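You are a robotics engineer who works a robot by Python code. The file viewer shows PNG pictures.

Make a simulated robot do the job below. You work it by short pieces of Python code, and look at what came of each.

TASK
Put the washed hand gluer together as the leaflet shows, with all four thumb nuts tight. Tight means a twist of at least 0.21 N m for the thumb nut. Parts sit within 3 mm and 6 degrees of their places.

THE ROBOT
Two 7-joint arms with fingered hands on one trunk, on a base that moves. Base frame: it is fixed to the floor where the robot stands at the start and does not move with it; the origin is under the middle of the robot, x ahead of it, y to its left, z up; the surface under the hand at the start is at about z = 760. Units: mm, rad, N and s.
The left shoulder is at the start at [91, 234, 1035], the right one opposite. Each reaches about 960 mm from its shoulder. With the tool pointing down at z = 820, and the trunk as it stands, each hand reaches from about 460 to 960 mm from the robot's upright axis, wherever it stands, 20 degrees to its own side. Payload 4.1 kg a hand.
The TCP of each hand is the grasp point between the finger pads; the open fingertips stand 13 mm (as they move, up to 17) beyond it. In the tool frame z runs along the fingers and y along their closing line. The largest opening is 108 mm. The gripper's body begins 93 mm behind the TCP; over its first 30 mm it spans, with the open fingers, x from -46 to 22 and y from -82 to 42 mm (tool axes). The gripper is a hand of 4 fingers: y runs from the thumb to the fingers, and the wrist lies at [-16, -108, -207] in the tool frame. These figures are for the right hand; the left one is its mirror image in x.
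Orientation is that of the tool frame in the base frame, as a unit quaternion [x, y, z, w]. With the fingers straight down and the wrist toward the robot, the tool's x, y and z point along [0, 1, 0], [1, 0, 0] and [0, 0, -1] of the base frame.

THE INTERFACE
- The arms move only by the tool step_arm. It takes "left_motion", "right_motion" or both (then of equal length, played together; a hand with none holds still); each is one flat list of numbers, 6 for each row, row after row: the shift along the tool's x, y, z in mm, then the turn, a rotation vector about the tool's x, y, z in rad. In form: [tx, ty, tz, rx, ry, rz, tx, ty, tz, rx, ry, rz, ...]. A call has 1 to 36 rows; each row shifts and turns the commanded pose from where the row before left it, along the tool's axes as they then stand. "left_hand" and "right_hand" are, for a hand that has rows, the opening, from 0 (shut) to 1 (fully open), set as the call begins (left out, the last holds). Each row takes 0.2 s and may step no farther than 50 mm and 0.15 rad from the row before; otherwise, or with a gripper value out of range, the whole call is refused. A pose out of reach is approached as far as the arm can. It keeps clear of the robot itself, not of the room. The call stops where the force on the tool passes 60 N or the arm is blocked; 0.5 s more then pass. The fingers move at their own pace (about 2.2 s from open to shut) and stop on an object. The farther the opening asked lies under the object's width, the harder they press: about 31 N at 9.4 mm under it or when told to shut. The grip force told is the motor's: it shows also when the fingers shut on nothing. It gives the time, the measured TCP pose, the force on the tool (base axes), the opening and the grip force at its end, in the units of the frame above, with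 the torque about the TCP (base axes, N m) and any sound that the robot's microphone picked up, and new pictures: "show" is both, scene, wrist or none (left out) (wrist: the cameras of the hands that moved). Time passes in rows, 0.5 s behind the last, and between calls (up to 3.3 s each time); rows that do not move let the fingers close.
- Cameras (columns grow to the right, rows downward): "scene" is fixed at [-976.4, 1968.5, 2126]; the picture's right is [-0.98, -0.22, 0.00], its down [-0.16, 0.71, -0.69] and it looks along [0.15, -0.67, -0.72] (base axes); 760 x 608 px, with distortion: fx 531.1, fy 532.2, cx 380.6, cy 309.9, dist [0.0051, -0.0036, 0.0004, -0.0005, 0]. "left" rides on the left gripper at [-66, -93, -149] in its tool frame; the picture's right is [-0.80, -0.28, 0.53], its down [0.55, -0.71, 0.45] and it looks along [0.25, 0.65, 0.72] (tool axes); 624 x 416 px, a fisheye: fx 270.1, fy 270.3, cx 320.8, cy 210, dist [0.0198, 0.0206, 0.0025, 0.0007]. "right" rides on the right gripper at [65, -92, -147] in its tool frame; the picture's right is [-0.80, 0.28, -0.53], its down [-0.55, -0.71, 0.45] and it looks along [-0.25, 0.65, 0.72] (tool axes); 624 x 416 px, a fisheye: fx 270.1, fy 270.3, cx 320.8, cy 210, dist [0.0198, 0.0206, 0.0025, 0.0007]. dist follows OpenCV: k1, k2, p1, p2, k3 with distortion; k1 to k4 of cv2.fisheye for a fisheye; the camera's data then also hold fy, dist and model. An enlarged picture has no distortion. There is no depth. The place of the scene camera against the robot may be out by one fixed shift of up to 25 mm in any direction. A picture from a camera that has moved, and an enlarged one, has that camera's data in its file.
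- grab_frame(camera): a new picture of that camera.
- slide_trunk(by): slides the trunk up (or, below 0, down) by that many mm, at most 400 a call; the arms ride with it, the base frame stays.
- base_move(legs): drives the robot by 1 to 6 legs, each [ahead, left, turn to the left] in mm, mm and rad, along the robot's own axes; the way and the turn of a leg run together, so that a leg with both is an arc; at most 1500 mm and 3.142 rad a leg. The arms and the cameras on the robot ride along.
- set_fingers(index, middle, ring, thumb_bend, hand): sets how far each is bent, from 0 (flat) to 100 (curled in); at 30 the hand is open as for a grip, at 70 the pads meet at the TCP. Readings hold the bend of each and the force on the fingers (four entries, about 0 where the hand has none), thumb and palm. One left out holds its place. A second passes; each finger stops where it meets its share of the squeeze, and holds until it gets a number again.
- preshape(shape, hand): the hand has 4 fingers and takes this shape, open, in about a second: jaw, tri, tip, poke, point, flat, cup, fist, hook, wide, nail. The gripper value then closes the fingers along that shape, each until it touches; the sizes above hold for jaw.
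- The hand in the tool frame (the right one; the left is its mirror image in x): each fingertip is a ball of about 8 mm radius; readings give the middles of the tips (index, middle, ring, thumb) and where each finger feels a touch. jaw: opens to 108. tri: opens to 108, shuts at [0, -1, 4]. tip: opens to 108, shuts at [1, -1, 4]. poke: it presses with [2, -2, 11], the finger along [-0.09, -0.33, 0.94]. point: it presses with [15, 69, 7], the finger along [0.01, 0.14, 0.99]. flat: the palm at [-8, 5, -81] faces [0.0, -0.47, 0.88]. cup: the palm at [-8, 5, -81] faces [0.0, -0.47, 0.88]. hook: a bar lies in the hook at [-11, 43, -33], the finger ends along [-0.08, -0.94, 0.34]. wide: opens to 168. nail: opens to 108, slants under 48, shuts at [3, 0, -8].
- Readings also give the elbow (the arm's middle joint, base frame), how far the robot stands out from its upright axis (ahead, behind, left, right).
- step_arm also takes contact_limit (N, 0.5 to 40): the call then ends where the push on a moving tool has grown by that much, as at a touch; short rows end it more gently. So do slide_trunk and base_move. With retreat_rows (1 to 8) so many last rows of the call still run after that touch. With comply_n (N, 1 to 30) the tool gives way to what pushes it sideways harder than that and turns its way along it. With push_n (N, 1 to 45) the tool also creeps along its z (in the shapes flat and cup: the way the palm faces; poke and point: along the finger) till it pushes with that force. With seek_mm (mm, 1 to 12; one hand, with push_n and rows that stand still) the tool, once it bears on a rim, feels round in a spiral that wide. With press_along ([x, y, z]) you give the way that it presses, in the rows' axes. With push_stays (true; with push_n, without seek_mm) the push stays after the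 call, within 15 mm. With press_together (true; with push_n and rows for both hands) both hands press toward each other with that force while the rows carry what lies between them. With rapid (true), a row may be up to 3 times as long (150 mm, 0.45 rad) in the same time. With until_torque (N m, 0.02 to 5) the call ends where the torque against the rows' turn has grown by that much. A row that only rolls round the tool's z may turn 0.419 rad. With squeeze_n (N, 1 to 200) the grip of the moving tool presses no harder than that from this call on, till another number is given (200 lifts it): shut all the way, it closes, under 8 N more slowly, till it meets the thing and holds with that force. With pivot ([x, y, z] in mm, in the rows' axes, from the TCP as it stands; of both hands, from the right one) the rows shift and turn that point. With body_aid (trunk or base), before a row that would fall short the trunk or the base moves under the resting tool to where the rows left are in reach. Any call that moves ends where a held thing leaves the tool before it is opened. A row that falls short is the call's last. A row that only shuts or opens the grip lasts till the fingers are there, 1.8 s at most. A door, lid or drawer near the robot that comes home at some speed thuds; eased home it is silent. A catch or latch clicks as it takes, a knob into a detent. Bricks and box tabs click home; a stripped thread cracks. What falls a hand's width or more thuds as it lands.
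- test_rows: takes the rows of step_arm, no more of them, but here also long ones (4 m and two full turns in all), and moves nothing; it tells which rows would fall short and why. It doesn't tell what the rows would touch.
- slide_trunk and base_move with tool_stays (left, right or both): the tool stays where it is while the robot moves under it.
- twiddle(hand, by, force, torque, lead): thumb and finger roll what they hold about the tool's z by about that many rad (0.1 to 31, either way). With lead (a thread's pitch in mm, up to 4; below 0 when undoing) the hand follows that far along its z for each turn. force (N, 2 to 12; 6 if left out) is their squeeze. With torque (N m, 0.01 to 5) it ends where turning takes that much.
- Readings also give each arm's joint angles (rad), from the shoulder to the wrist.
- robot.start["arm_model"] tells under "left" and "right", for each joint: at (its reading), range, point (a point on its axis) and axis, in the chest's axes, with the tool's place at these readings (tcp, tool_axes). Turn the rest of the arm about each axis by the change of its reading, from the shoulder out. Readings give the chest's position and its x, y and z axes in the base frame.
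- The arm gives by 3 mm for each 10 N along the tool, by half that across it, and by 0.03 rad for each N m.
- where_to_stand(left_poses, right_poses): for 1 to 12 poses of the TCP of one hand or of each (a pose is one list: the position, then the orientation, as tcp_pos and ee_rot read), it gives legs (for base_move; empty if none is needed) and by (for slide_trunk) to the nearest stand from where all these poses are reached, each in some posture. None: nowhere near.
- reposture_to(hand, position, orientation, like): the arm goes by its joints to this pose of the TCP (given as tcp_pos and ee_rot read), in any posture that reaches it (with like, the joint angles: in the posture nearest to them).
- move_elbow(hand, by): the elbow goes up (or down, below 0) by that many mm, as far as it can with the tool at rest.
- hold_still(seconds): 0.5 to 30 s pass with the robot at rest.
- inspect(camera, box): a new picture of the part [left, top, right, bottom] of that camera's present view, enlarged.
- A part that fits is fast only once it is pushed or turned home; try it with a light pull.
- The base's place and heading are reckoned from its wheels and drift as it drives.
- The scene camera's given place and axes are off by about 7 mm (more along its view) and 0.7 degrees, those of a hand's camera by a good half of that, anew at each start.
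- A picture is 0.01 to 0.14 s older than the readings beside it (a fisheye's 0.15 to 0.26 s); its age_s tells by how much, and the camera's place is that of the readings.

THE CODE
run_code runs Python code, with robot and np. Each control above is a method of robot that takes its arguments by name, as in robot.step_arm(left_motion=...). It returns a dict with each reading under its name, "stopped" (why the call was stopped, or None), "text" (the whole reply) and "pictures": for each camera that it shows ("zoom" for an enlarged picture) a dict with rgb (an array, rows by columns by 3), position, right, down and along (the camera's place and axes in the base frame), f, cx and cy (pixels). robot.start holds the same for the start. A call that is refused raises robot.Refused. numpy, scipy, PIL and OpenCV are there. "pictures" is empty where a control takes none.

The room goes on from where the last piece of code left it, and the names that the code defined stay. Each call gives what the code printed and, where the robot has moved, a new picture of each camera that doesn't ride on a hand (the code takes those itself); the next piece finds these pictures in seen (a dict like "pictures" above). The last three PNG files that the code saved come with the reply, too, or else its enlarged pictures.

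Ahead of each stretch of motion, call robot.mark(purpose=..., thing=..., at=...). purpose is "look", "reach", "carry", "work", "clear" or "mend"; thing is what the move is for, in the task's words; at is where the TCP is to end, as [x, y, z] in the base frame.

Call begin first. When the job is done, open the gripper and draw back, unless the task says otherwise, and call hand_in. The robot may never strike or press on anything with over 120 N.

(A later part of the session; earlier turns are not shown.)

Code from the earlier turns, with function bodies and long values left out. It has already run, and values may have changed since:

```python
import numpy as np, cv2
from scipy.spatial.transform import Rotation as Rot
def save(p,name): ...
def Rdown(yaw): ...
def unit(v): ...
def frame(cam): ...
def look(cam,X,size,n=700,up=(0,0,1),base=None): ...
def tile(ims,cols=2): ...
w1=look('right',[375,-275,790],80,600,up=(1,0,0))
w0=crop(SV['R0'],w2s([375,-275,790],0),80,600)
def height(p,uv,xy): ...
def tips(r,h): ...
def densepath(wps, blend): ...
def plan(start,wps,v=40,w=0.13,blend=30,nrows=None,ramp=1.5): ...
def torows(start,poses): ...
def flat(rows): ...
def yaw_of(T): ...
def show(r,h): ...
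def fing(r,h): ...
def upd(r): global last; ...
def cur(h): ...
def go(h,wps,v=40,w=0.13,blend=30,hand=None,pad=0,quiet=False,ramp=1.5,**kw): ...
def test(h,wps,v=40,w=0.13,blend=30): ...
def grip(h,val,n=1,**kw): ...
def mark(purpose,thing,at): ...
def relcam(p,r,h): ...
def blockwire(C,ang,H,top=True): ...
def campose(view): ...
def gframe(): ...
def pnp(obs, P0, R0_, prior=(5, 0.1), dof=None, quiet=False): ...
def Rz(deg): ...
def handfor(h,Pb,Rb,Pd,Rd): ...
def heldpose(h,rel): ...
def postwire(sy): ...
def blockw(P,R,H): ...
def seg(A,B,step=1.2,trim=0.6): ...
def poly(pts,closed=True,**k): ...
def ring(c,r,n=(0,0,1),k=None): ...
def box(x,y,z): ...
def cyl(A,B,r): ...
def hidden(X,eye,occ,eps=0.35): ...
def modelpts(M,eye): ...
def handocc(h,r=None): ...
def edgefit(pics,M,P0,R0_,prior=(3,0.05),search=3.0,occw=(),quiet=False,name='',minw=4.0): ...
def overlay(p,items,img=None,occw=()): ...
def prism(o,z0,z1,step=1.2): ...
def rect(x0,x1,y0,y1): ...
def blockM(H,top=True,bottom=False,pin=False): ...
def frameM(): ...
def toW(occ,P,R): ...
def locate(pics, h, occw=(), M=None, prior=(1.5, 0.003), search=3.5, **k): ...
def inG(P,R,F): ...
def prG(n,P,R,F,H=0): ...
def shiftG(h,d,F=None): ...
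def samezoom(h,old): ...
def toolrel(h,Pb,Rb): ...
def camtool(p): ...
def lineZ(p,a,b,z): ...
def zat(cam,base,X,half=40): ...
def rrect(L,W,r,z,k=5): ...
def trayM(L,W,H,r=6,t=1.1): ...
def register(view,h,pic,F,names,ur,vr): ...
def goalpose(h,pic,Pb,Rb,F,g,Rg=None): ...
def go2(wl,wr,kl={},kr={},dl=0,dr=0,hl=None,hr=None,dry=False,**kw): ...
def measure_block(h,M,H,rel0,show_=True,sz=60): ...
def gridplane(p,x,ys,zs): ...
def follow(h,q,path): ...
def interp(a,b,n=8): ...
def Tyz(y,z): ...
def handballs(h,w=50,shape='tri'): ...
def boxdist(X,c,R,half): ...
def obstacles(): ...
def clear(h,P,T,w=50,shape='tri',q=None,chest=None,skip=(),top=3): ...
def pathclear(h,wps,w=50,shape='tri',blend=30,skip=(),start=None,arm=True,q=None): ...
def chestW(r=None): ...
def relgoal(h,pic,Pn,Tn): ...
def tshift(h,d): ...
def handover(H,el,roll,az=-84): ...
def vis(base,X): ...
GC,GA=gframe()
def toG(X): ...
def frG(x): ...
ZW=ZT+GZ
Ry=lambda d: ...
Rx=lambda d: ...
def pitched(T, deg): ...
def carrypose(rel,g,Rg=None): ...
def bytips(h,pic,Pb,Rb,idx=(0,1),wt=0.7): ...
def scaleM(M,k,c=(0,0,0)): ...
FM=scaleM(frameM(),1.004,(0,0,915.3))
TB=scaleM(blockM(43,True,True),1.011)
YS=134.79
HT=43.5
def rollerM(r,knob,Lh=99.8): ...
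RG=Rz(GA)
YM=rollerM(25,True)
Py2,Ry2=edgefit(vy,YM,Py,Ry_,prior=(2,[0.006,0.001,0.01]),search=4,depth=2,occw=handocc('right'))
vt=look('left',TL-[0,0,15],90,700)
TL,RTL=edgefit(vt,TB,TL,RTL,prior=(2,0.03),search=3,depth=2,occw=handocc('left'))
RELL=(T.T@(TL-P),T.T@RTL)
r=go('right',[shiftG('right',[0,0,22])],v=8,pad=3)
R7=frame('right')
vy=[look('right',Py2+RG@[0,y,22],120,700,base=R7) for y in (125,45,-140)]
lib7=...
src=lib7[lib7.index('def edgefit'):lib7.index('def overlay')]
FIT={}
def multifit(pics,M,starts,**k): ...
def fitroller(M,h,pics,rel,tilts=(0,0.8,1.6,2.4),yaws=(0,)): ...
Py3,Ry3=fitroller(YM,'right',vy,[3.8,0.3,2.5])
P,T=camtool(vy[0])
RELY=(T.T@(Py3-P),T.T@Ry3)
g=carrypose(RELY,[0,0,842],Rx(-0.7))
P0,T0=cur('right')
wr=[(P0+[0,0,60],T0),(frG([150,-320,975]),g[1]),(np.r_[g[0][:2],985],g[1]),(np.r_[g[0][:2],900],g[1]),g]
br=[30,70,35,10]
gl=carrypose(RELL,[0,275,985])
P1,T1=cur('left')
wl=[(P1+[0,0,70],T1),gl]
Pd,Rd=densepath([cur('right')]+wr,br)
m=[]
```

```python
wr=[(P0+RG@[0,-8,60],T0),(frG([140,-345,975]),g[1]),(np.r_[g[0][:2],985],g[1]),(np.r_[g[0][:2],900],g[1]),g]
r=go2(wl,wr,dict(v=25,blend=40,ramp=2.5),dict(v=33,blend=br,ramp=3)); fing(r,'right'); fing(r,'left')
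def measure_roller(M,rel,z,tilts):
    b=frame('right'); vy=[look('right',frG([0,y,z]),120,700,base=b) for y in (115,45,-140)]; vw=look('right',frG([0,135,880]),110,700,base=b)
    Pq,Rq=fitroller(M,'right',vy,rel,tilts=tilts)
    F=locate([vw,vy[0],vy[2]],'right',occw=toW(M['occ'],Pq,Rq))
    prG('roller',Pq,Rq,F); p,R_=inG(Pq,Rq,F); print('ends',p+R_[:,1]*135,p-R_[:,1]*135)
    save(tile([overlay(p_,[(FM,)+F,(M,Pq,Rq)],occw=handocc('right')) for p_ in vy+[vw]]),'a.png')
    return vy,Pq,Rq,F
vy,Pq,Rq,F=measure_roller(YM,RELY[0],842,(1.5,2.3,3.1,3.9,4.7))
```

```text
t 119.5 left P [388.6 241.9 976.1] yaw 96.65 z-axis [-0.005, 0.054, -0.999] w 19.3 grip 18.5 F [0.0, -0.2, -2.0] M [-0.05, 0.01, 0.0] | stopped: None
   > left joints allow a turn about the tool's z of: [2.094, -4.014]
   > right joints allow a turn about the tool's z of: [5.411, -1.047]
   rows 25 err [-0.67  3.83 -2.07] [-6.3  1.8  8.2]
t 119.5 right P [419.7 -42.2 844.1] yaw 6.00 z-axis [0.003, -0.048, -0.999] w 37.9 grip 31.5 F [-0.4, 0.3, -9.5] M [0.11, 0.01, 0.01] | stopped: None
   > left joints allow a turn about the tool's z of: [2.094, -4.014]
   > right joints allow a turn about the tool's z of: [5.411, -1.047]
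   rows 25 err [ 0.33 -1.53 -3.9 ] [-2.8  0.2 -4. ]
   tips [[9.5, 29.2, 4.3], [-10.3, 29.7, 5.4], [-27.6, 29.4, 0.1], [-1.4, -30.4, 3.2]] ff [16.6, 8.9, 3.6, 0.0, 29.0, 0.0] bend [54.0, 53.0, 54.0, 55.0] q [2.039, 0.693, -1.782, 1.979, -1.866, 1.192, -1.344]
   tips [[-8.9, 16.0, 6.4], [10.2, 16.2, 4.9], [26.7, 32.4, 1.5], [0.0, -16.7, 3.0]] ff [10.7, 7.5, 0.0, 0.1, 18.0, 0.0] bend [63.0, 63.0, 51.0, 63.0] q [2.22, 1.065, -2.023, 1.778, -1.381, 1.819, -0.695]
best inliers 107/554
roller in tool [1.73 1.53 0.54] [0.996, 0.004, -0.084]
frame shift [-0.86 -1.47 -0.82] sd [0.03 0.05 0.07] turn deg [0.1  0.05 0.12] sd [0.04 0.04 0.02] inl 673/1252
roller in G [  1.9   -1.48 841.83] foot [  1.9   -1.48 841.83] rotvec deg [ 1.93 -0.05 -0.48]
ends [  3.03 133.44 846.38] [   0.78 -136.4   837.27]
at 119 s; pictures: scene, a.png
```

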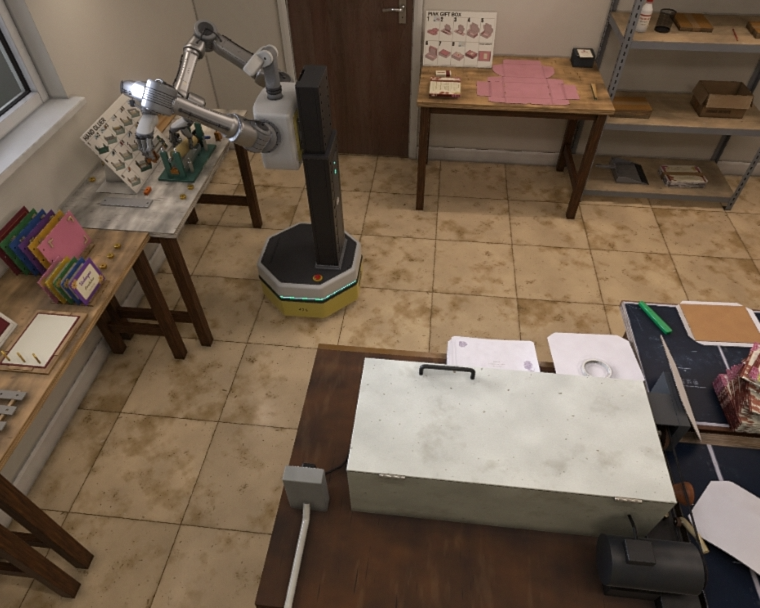

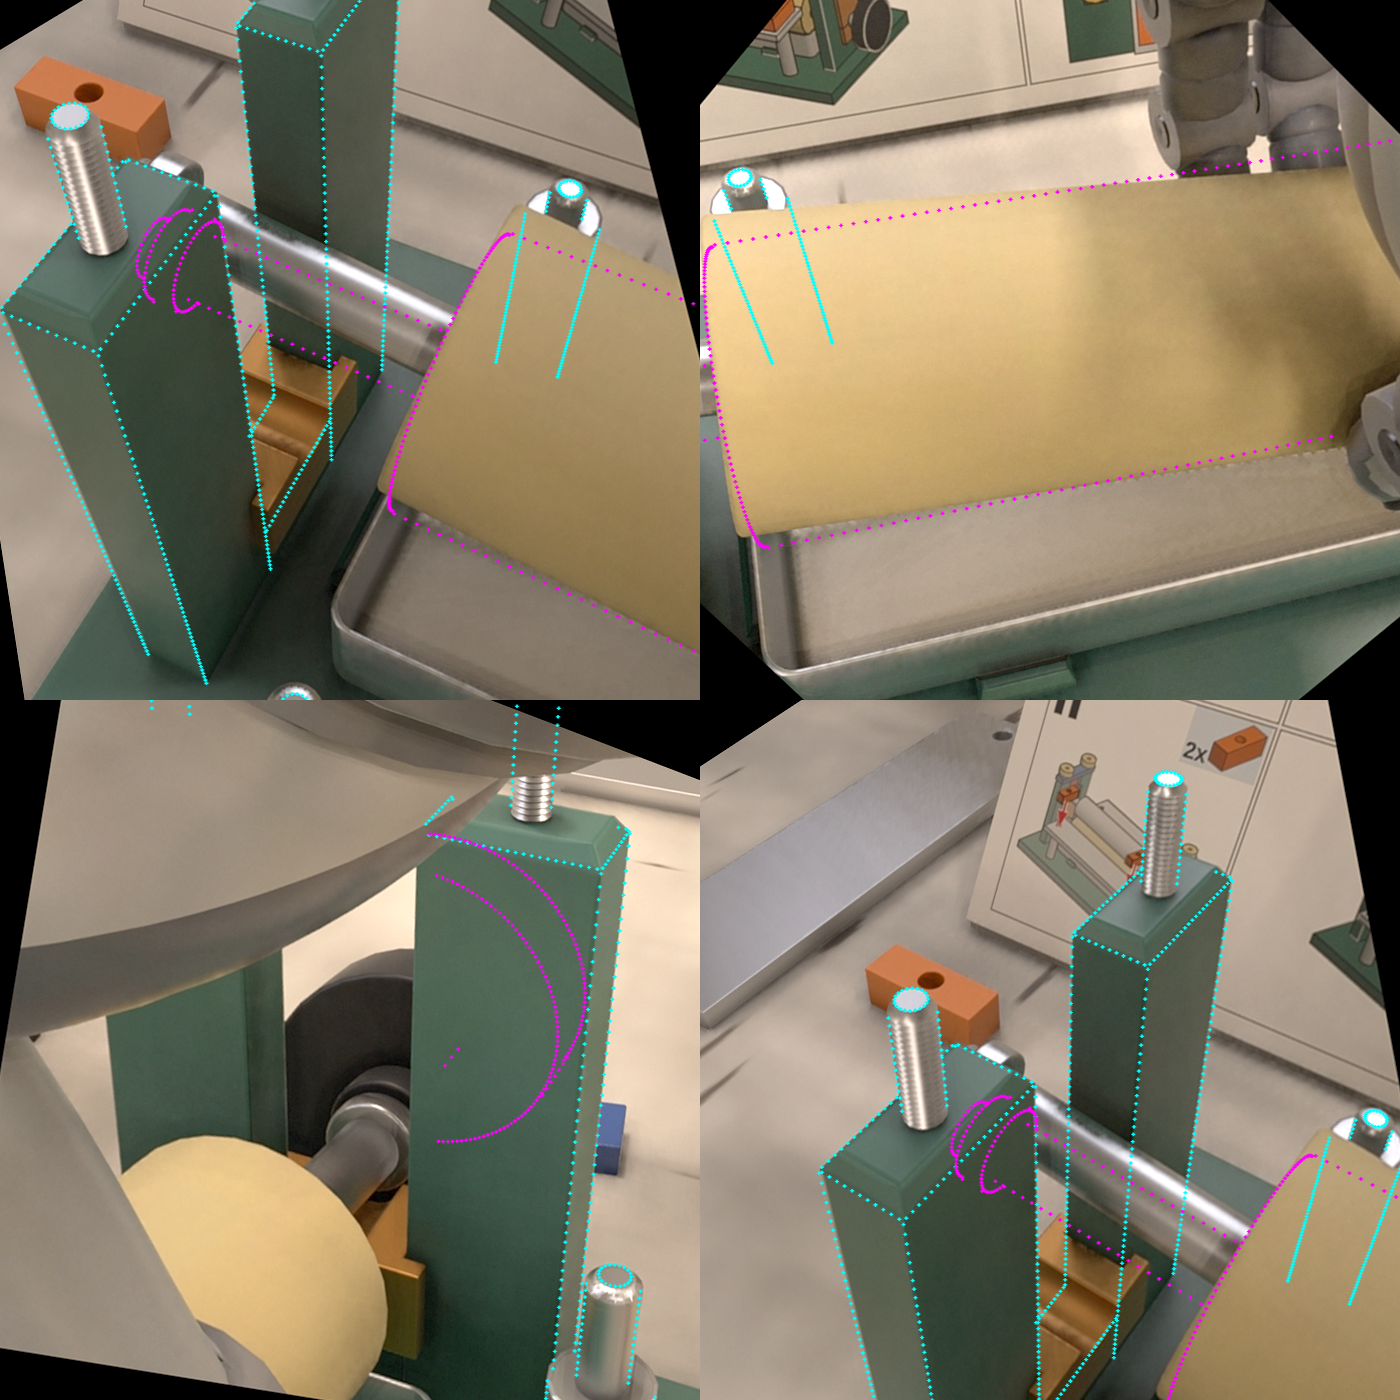

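```python
vw=look('right',frG([0,135,880]),110,700)
def fitroller(M,h,pics,rel,tilts=(0,0.8,1.6,2.4),yaws=(0,),occ=()):
    P,T=camtool(pics[0]); R0_=np.stack([T[:,1],T[:,0],-T[:,2]],1)
    Pq,Rq=multifit(pics,M,[(P+T@np.array(rel),R0_@Rx(t)@Rz(y)) for t in tilts for y in yaws],prior=(2,[0.02,0.02,0.02]),search=3,depth=2,occw=handocc(h)[:4]+list(occ))
    print('roller in tool',T.T@(Pq-P),np.round(T.T@Rq[:,1],3).tolist())
    y=Rq[:,1]; x=unit(np.cross(y,[0,0,1])); return Pq,np.stack([x,y,np.cross(x,y)],1)
posts=lambda F: toW([o for o in FM['occ'] if o[0]=='b' and o[2][2]-o[1][2]>100],*F)
Pq,Rq=fitroller(YM,'right',vy,[3.6,0.3,2.5],tilts=(6,7,8,9,10,11),occ=posts(F))
prG('roller',Pq,Rq,F); p,R_=inG(Pq,Rq,F); print('ends',p+R_[:,1]*135,p-R_[:,1]*135)
save(tile([overlay(p_,[(FM,)+F,(YM,Pq,Rq)],occw=handocc('right')[:4]) for p_ in vy+[vw]]),'a.png')
```

```text
best inliers 416/592
roller in tool [3.87 0.29 2.57] [0.979, -0.004, -0.204]
roller in G [  0.66   0.56 839.7 ] foot [  0.66   0.56 839.7 ] rotvec deg [ 8.88 -0.04 -0.05]
ends [  0.78 133.95 860.53] [   0.54 -132.82  818.87]
at 119 s; pictures: a.png
```

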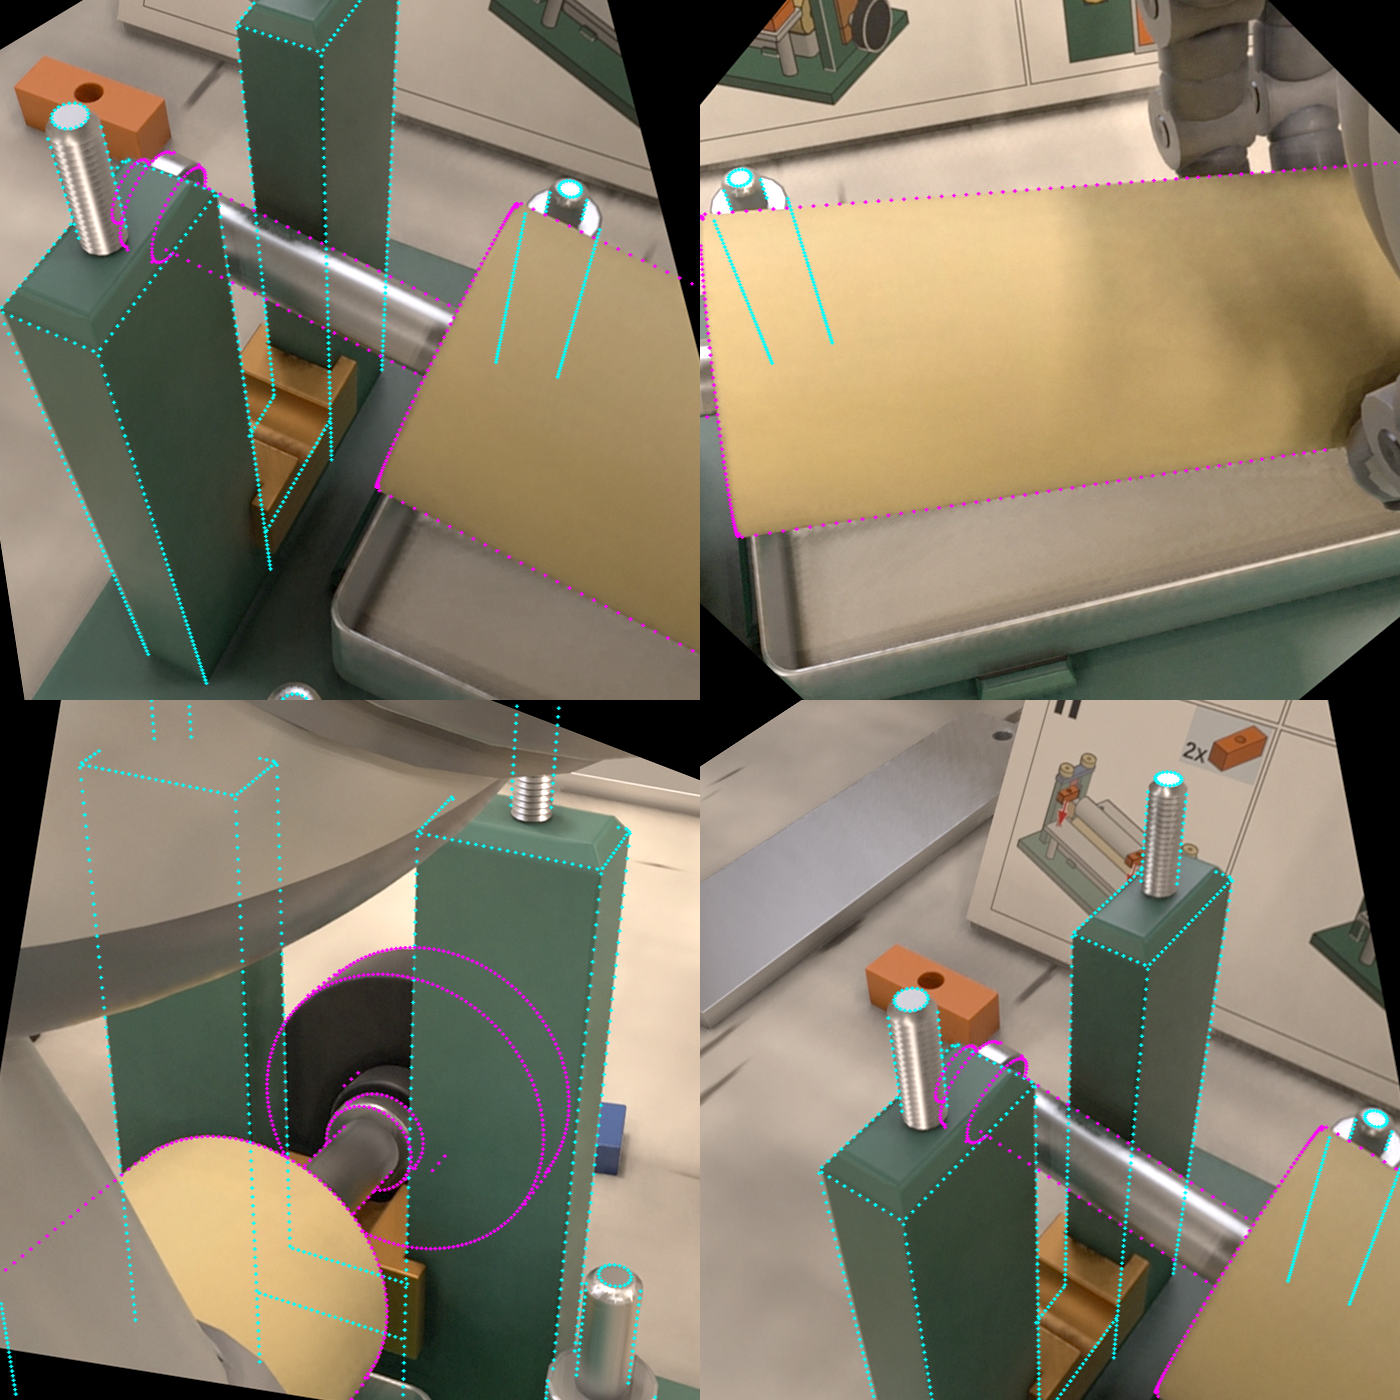

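```python
g1=goalpose('right',vy[0],Pq,Rq,F,[0,-0.5,835],Rx(2)); g2=goalpose('right',vy[0],Pq,Rq,F,[0,-0.5,808],Rx(0.5))
r=go('right',[g1,g2],v=5,w=0.05,blend=3,contact_limit=7); fing(r,'right')
b=frame('right'); vy=[look('right',frG([0,y,815]),120,700,base=b) for y in (115,45,-140)]; vw=look('right',frG([0,135,880]),110,700,base=b)
F=locate([vw,vy[0],vy[2]],'right',occw=toW(YM['occ'],frG([0,0,813]),RG))
Pq,Rq=multifit(vy,YM,[(F[0]+F[1]@[0,0,813],F[1]@Rx(t)) for t in (0,1,2)],prior=(2,[0.02,0.02,0.02]),search=3,depth=2,occw=handocc('right')[:4]+posts(F))
p,R_=inG(Pq,Rq,F); print('centre',p,'ends',p+R_[:,1]*135,p-R_[:,1]*135)
save(tile([overlay(p_,[(FM,)+F,(YM,Pq,Rq)],occw=handocc('right')[:4]) for p_ in vy+[vw]]),'a.png')
```

```text
t 122.1 right P [420.  -42.2 818.8] yaw 6.02 z-axis [0.02, -0.189, -0.982] w 37.7 grip 30.6 F [0.5, -0.5, -9.4] M [0.05, -0.01, 0.04] | stopped: stopped in row 9 (right hand): the force on the tool changed by as much as was asked; the commanded pose now lies on the row's line, as far along as the tool got
   > right joints allow a turn about the tool's z of: [5.236, -1.047]
   > stopped in row 9 (right hand): the force on the tool changed by as much as was asked; the commanded pose now lies on the row's line, as far along as the tool got
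   rows 9 err [0.86 0.61 5.89] [ 3.  -2.2  0.1]
   tips [[9.5, 29.2, 4.3], [-9.9, 29.8, 4.2], [-27.6, 29.4, 0.1], [-1.4, -30.4, 3.2]] ff [17.6, 8.8, 4.1, 0.0, 29.7, 0.0] bend [54.0, 54.0, 55.0, 55.0] q [2.04, 0.574, -1.831, 1.92, -1.859, 1.265, -1.365]
frame shift [-1.85  1.53  1.11] sd [0.04 0.04 0.09] turn deg [-0.09  0.15 -0.18] sd [0.03 0.04 0.02] inl 772/1243
best inliers 405/579
centre [  0.95  -1.87 811.99] ends [  1.06 133.13 812.28] [   0.85 -136.87  811.69]
at 122 s; pictures: scene, a.png
```

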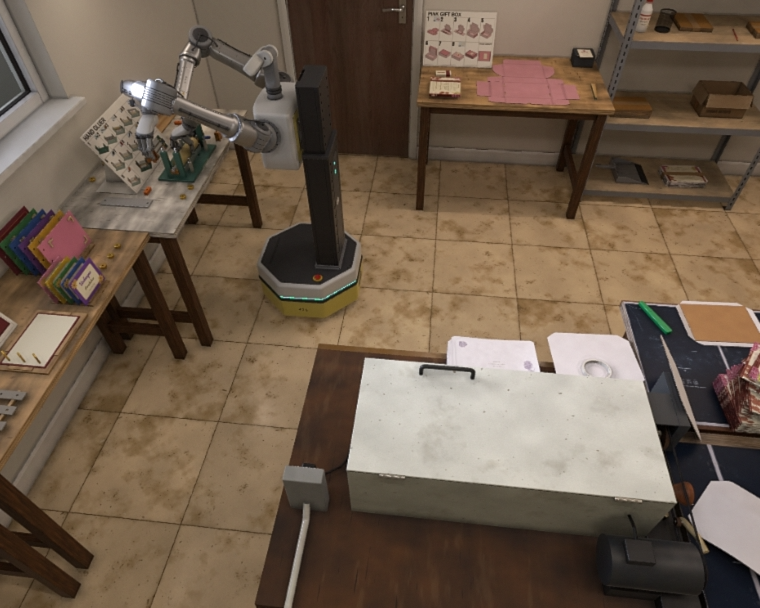

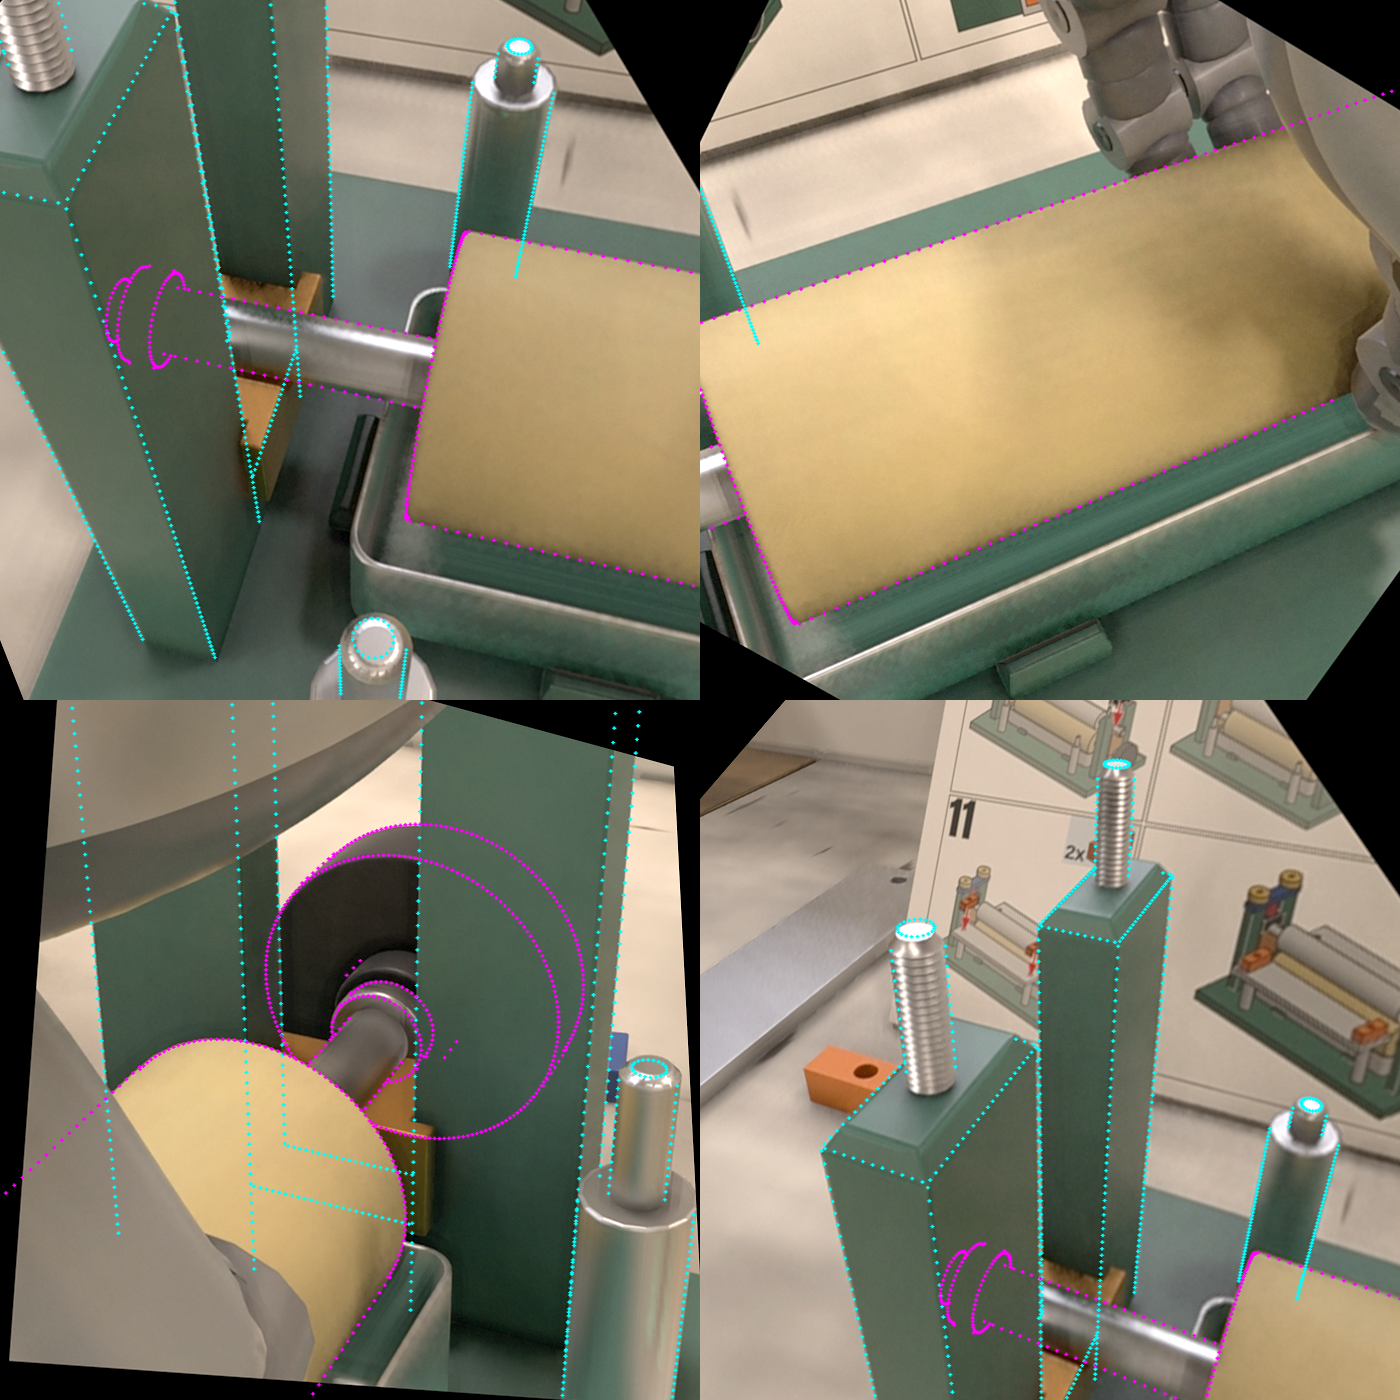

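```python
r=go('right',[shiftG('right',[-0.7,1.7,0]),shiftG('right',[-0.7,1.7,-2.5])],v=1.5,blend=0.3); fing(r,'right')
mark('clear','glue roller',cur('right')[0])
r=grip('right',0.66)
def seated_roller(M,z):
    b=frame('right'); vy=[look('right',frG([0,y,z+3]),120,700,base=b) for y in (115,45,-140)]; vw=look('right',frG([0,135,880]),110,700,base=b)
    F=locate([vw,vy[0],vy[2]],'right',occw=toW(YM['occ'],frG([0,0,812]),RG)+toW(M['occ'],frG([0,0,z]),RG))
    Pq,Rq=multifit(vy,M,[(F[0]+F[1]@[0,0,z],F[1]@Rx(t)) for t in (0,)],prior=(2,[0.01,0.01,0.01]),search=3,depth=2,occw=handocc('right')[:4]+posts(F))
    p,R_=inG(Pq,Rq,F); print('centre',p,'ends',p+R_[:,1]*135,p-R_[:,1]*135)
    save(tile([overlay(p_,[(FM,)+F,(M,Pq,Rq)],occw=handocc('right')[:4]) for p_ in (vy[0],vy[2])]),'a.png')
    return vy,Pq,Rq,F
vy,Pq,Rq,F=seated_roller(YM,812)
```

```text
t 123.6 right P [419.3 -40.5 817.4] yaw 5.89 z-axis [0.025, -0.189, -0.982] w 37.7 grip 31.2 F [-0.3, -1.2, -0.8] M [0.13, -0.19, -0.01] | stopped: None
   > right joints allow a turn about the tool's z of: [5.236, -1.047]
   rows 5 err [0.18 0.08 1.1 ] [ 0.3 -5.9 -2.3]
   tips [[9.5, 29.2, 4.3], [-9.9, 29.8, 4.2], [-27.6, 29.4, 0.1], [-1.4, -30.4, 3.2]] ff [24.6, 8.7, 4.0, 0.0, 30.0, 0.0] bend [54.0, 54.0, 55.0, 55.0] q [2.04, 0.567, -1.831, 1.92, -1.862, 1.267, -1.356]
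t 126.0 right P [419.3 -39.5 819.2] yaw 5.97 z-axis [0.024, -0.191, -0.981] w 71.7 grip 0.0 F [-0.4, 0.3, -0.2] M [0.03, -0.02, 0.04] | stopped: None
   > right joints allow a turn about the tool's z of: [5.236, -1.047]
   tips [[9.1, 43.5, 3.8], [-10.3, 44.2, 4.4], [-27.3, 43.5, 0.1], [-5.3, -44.3, 2.6]] ff [0.0, 0.1, 0.0, 0.1, 0.0, 0.0] bend [43.0, 44.0, 43.0, 44.0] q [2.04, 0.567, -1.829, 1.92, -1.861, 1.269, -1.358]
frame shift [ 0.02  0.8  -0.85] sd [0.04 0.04 0.07] turn deg [ 0.07  0.17 -0.02] sd [0.03 0.04 0.02] inl 739/1196
best inliers 400/580
centre [ -0.7    0.39 811.19] ends [ -1.02 135.39 810.99] [  -0.38 -134.61  811.39]
at 126 s; pictures: scene, a.png
```

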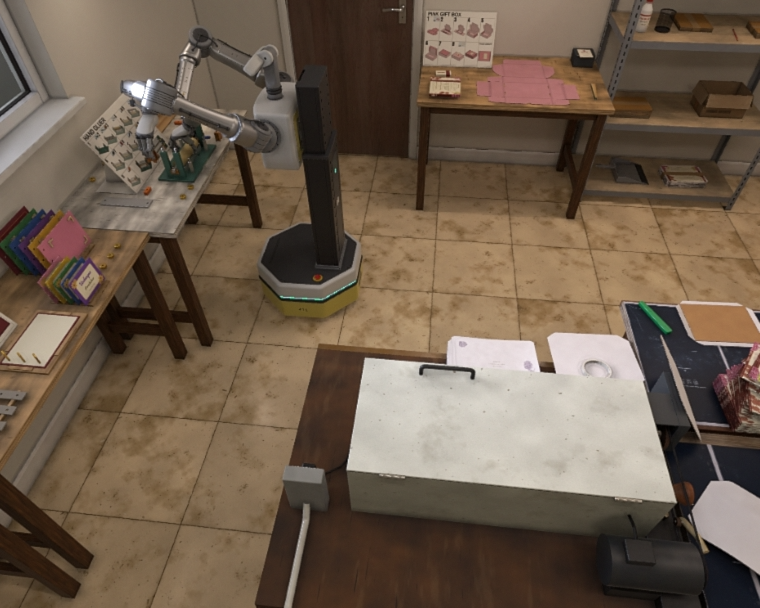

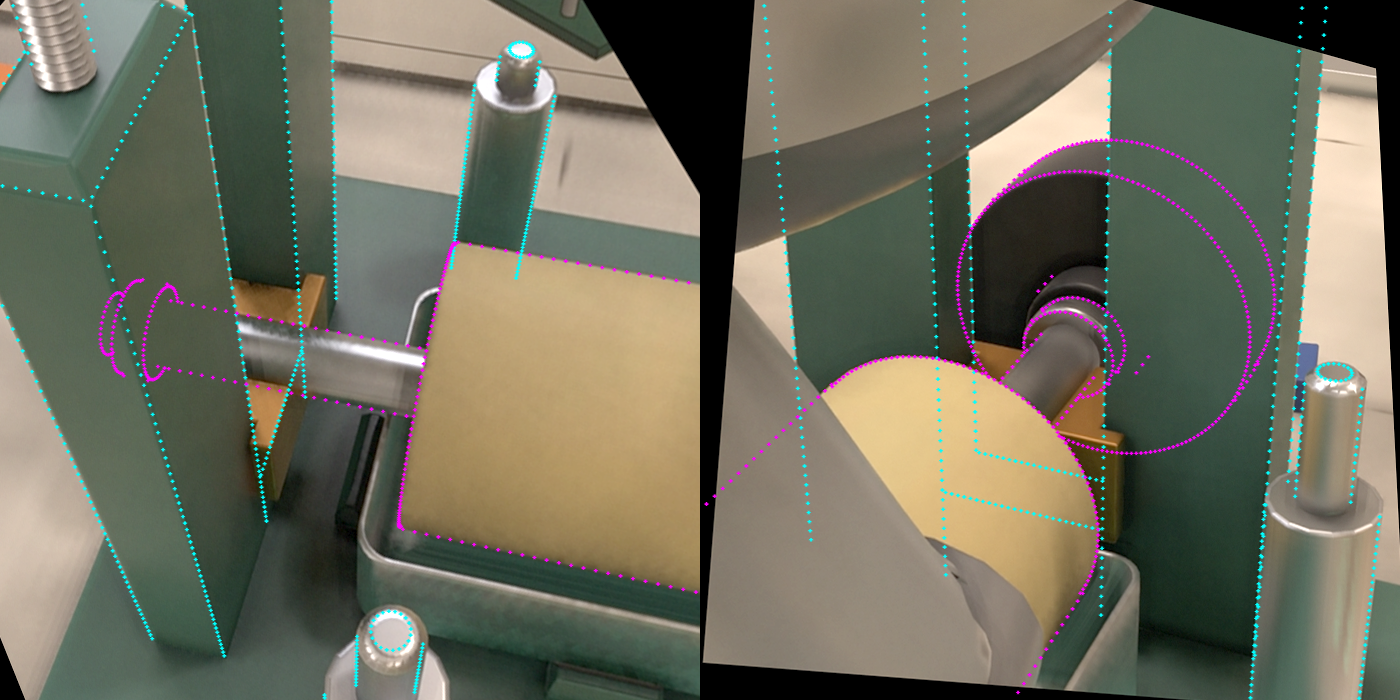

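```python
TR_,RTR=edgefit([w1,w0],TB,[374.5,-273.5,ZW+HT],Rz(96.6),prior=(2,0.01),search=3,depth=1); print(TR_); aR=np.degrees(np.arctan2(RTR[1,0],RTR[0,0]))
Tg=pitched(Rdown(aR-90),2.0); P0,T0=cur('right')
wr=[(P0+[0,0,150],Rdown(GA)),(TR_+[0,10,165],Tg),(TR_+[0,0,45],Tg)]
gl=carrypose(RELL,[0,YS,901+HT]); wl=[(gl[0]+[0,0,32],gl[1]),gl]
pathclear('right',wr,w=70,shape='jaw',blend=[35,45]); pathclear('left',wl,w=22,shape='jaw',blend=20)
mark('carry','upper bearing block',frG([0,YS,845]))
r=go2(wl,wr,dict(v=25,blend=20,ramp=2.5),dict(v=40,blend=[35,45]),dl=6,hr=0.66); fing(r,'left')
vb,Pb,Rb,F=measure_block('left',TB,HT,RELL[0])
```

```text
shift [-2.63 -1.74  0.19] sd [0.04 0.03 0.24] turn deg [-0.13  0.37 -0.41] sd [0.1  0.09 0.11] inl 459/741
[ 371.87 -275.24  805.23]
clearance [(27.7, 'base', 0, [419.0, -40.0, 819.0]), (40.3, 'stud+1-1', 20, [397.0, -145.0, 970.0]), (42.7, 'table', 0, [419.0, -40.0, 819.0]), (43.0, 'stud-1-1', 0, [389.0, -186.0, 970.0])] margin 0.07 err 0.0
clearance [(14.7, 'stud-1+1', 20, [404.0, 99.0, 938.0]), (21.3, 'stud+1+1', 0, [404.0, 99.0, 938.0]), (27.1, 'post-1+1', 30, [404.0, 99.0, 938.0]), (29.2, 'post+1+1', 0, [404.0, 99.0, 938.0])] margin 0.19 err 0.0
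t 130.4 left P [404.9  99.2 938.6] yaw 96.20 z-axis [-0.005, 0.06, -0.998] w 19.3 grip 18.3 F [-0.2, 0.0, -2.0] M [-0.04, 0.0, 0.01] | stopped: None
   > left joints allow a turn about the tool's z of: [2.443, -3.665]
   > right joints allow a turn about the tool's z of: [5.236, -0.698]
   rows 16 err [0.65 0.54 0.93] [-0.3  2.3  0.2]
t 130.4 right P [ 372.4 -276.8  843.9] yaw 6.32 z-axis [0.026, 0.009, -1.0] w 71.6 grip 0.1 F [-0.1, 0.2, -0.4] M [0.03, -0.02, -0.01] | stopped: None
   > left joints allow a turn about the tool's z of: [2.443, -3.665]
   > right joints allow a turn about the tool's z of: [5.236, -0.698]
   rows 16 err [ 0.53 -1.56 -6.33] [4.7 8.2 2.4]
   tips [[-8.9, 16.0, 6.4], [10.2, 16.2, 4.9], [26.7, 32.4, 1.5], [0.0, -16.7, 3.0]] ff [10.7, 7.5, 0.0, 0.0, 18.0, 0.1] bend [63.0, 63.0, 51.0, 63.0] q [2.197, 0.7, -2.002, 1.658, -1.203, 1.745, -0.492]
block shift [ 0.3  1.8 -0.4] sd [0.17 0.26 0.34] turn deg [-2.06 -0.03 -0.95] sd [0.2  0.14 0.14] inl 415/480
frame shift [-0.26  2.51 -1.21] sd [0.11 0.2  0.33] turn deg [-0.09 -0.05 -0.06] sd [0.1  0.06 0.07] inl 571/900
block in G [  1.36 133.27 945.51] foot [  1.18 131.78 902.03] rotvec deg [-1.96  0.23 -0.89]
in tool [ -1.32   0.61 -10.94]
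at 130 s; pictures: scene, a.png
```

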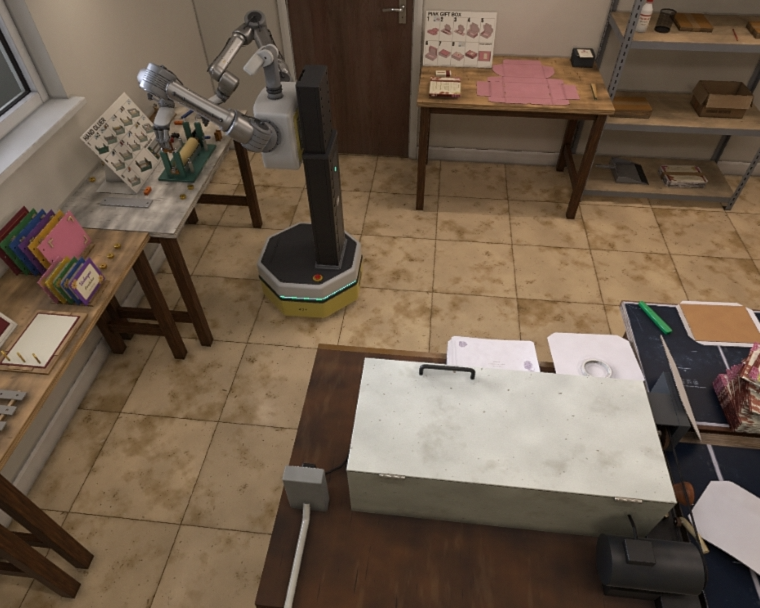

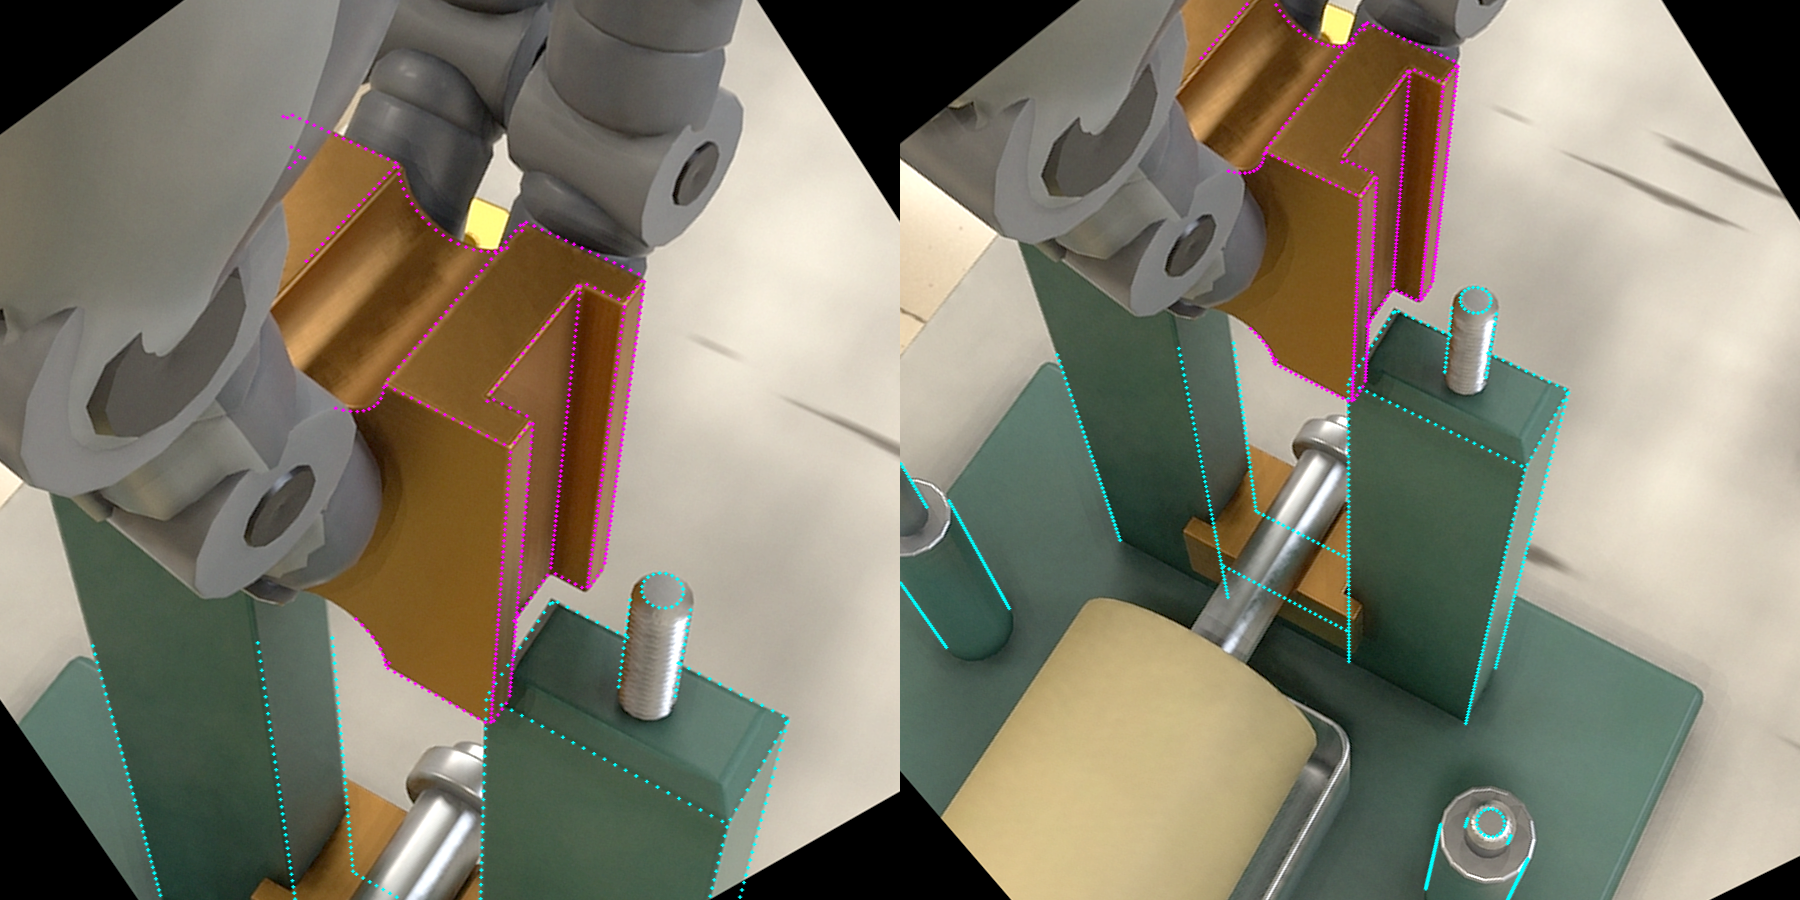

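```python
r=go('left',[goalpose('left',vb,Pb,Rb,F,[0,YS-0.2,897.5+HT])],v=3,w=0.02)
vb,Pb,Rb,F=measure_block('left',TB,HT,[-1.3,0.6,-10.9])
```

```text
t 131.7 left P [403.5  98.5 934.3] yaw 96.90 z-axis [-0.005, 0.09, -0.996] w 19.3 grip 18.6 F [0.1, -1.5, -2.0] M [-0.07, -0.01, 0.02] | stopped: None
   > left joints allow a turn about the tool's z of: [2.443, -3.665]
   rows 4 err [ 0.1  -2.21  0.21] [-4.3 -0.4 -3.5]
block shift [ 0.06  0.38 -0.05] sd [0.18 0.28 0.35] turn deg [-1.4   0.51  0.08] sd [0.2  0.14 0.14] inl 414/462
frame shift [-2.59  0.78 -0.51] sd [0.11 0.22 0.33] turn deg [-0.14  0.02 -0.04] sd [0.11 0.06 0.07] inl 547/843
block in G [ -0.43 135.6  941.6 ] foot [ -0.9  134.69 898.12] rotvec deg [-1.2   0.62  0.12]
in tool [ -1.4    0.97 -10.82]
at 132 s; pictures: scene, a.png
```

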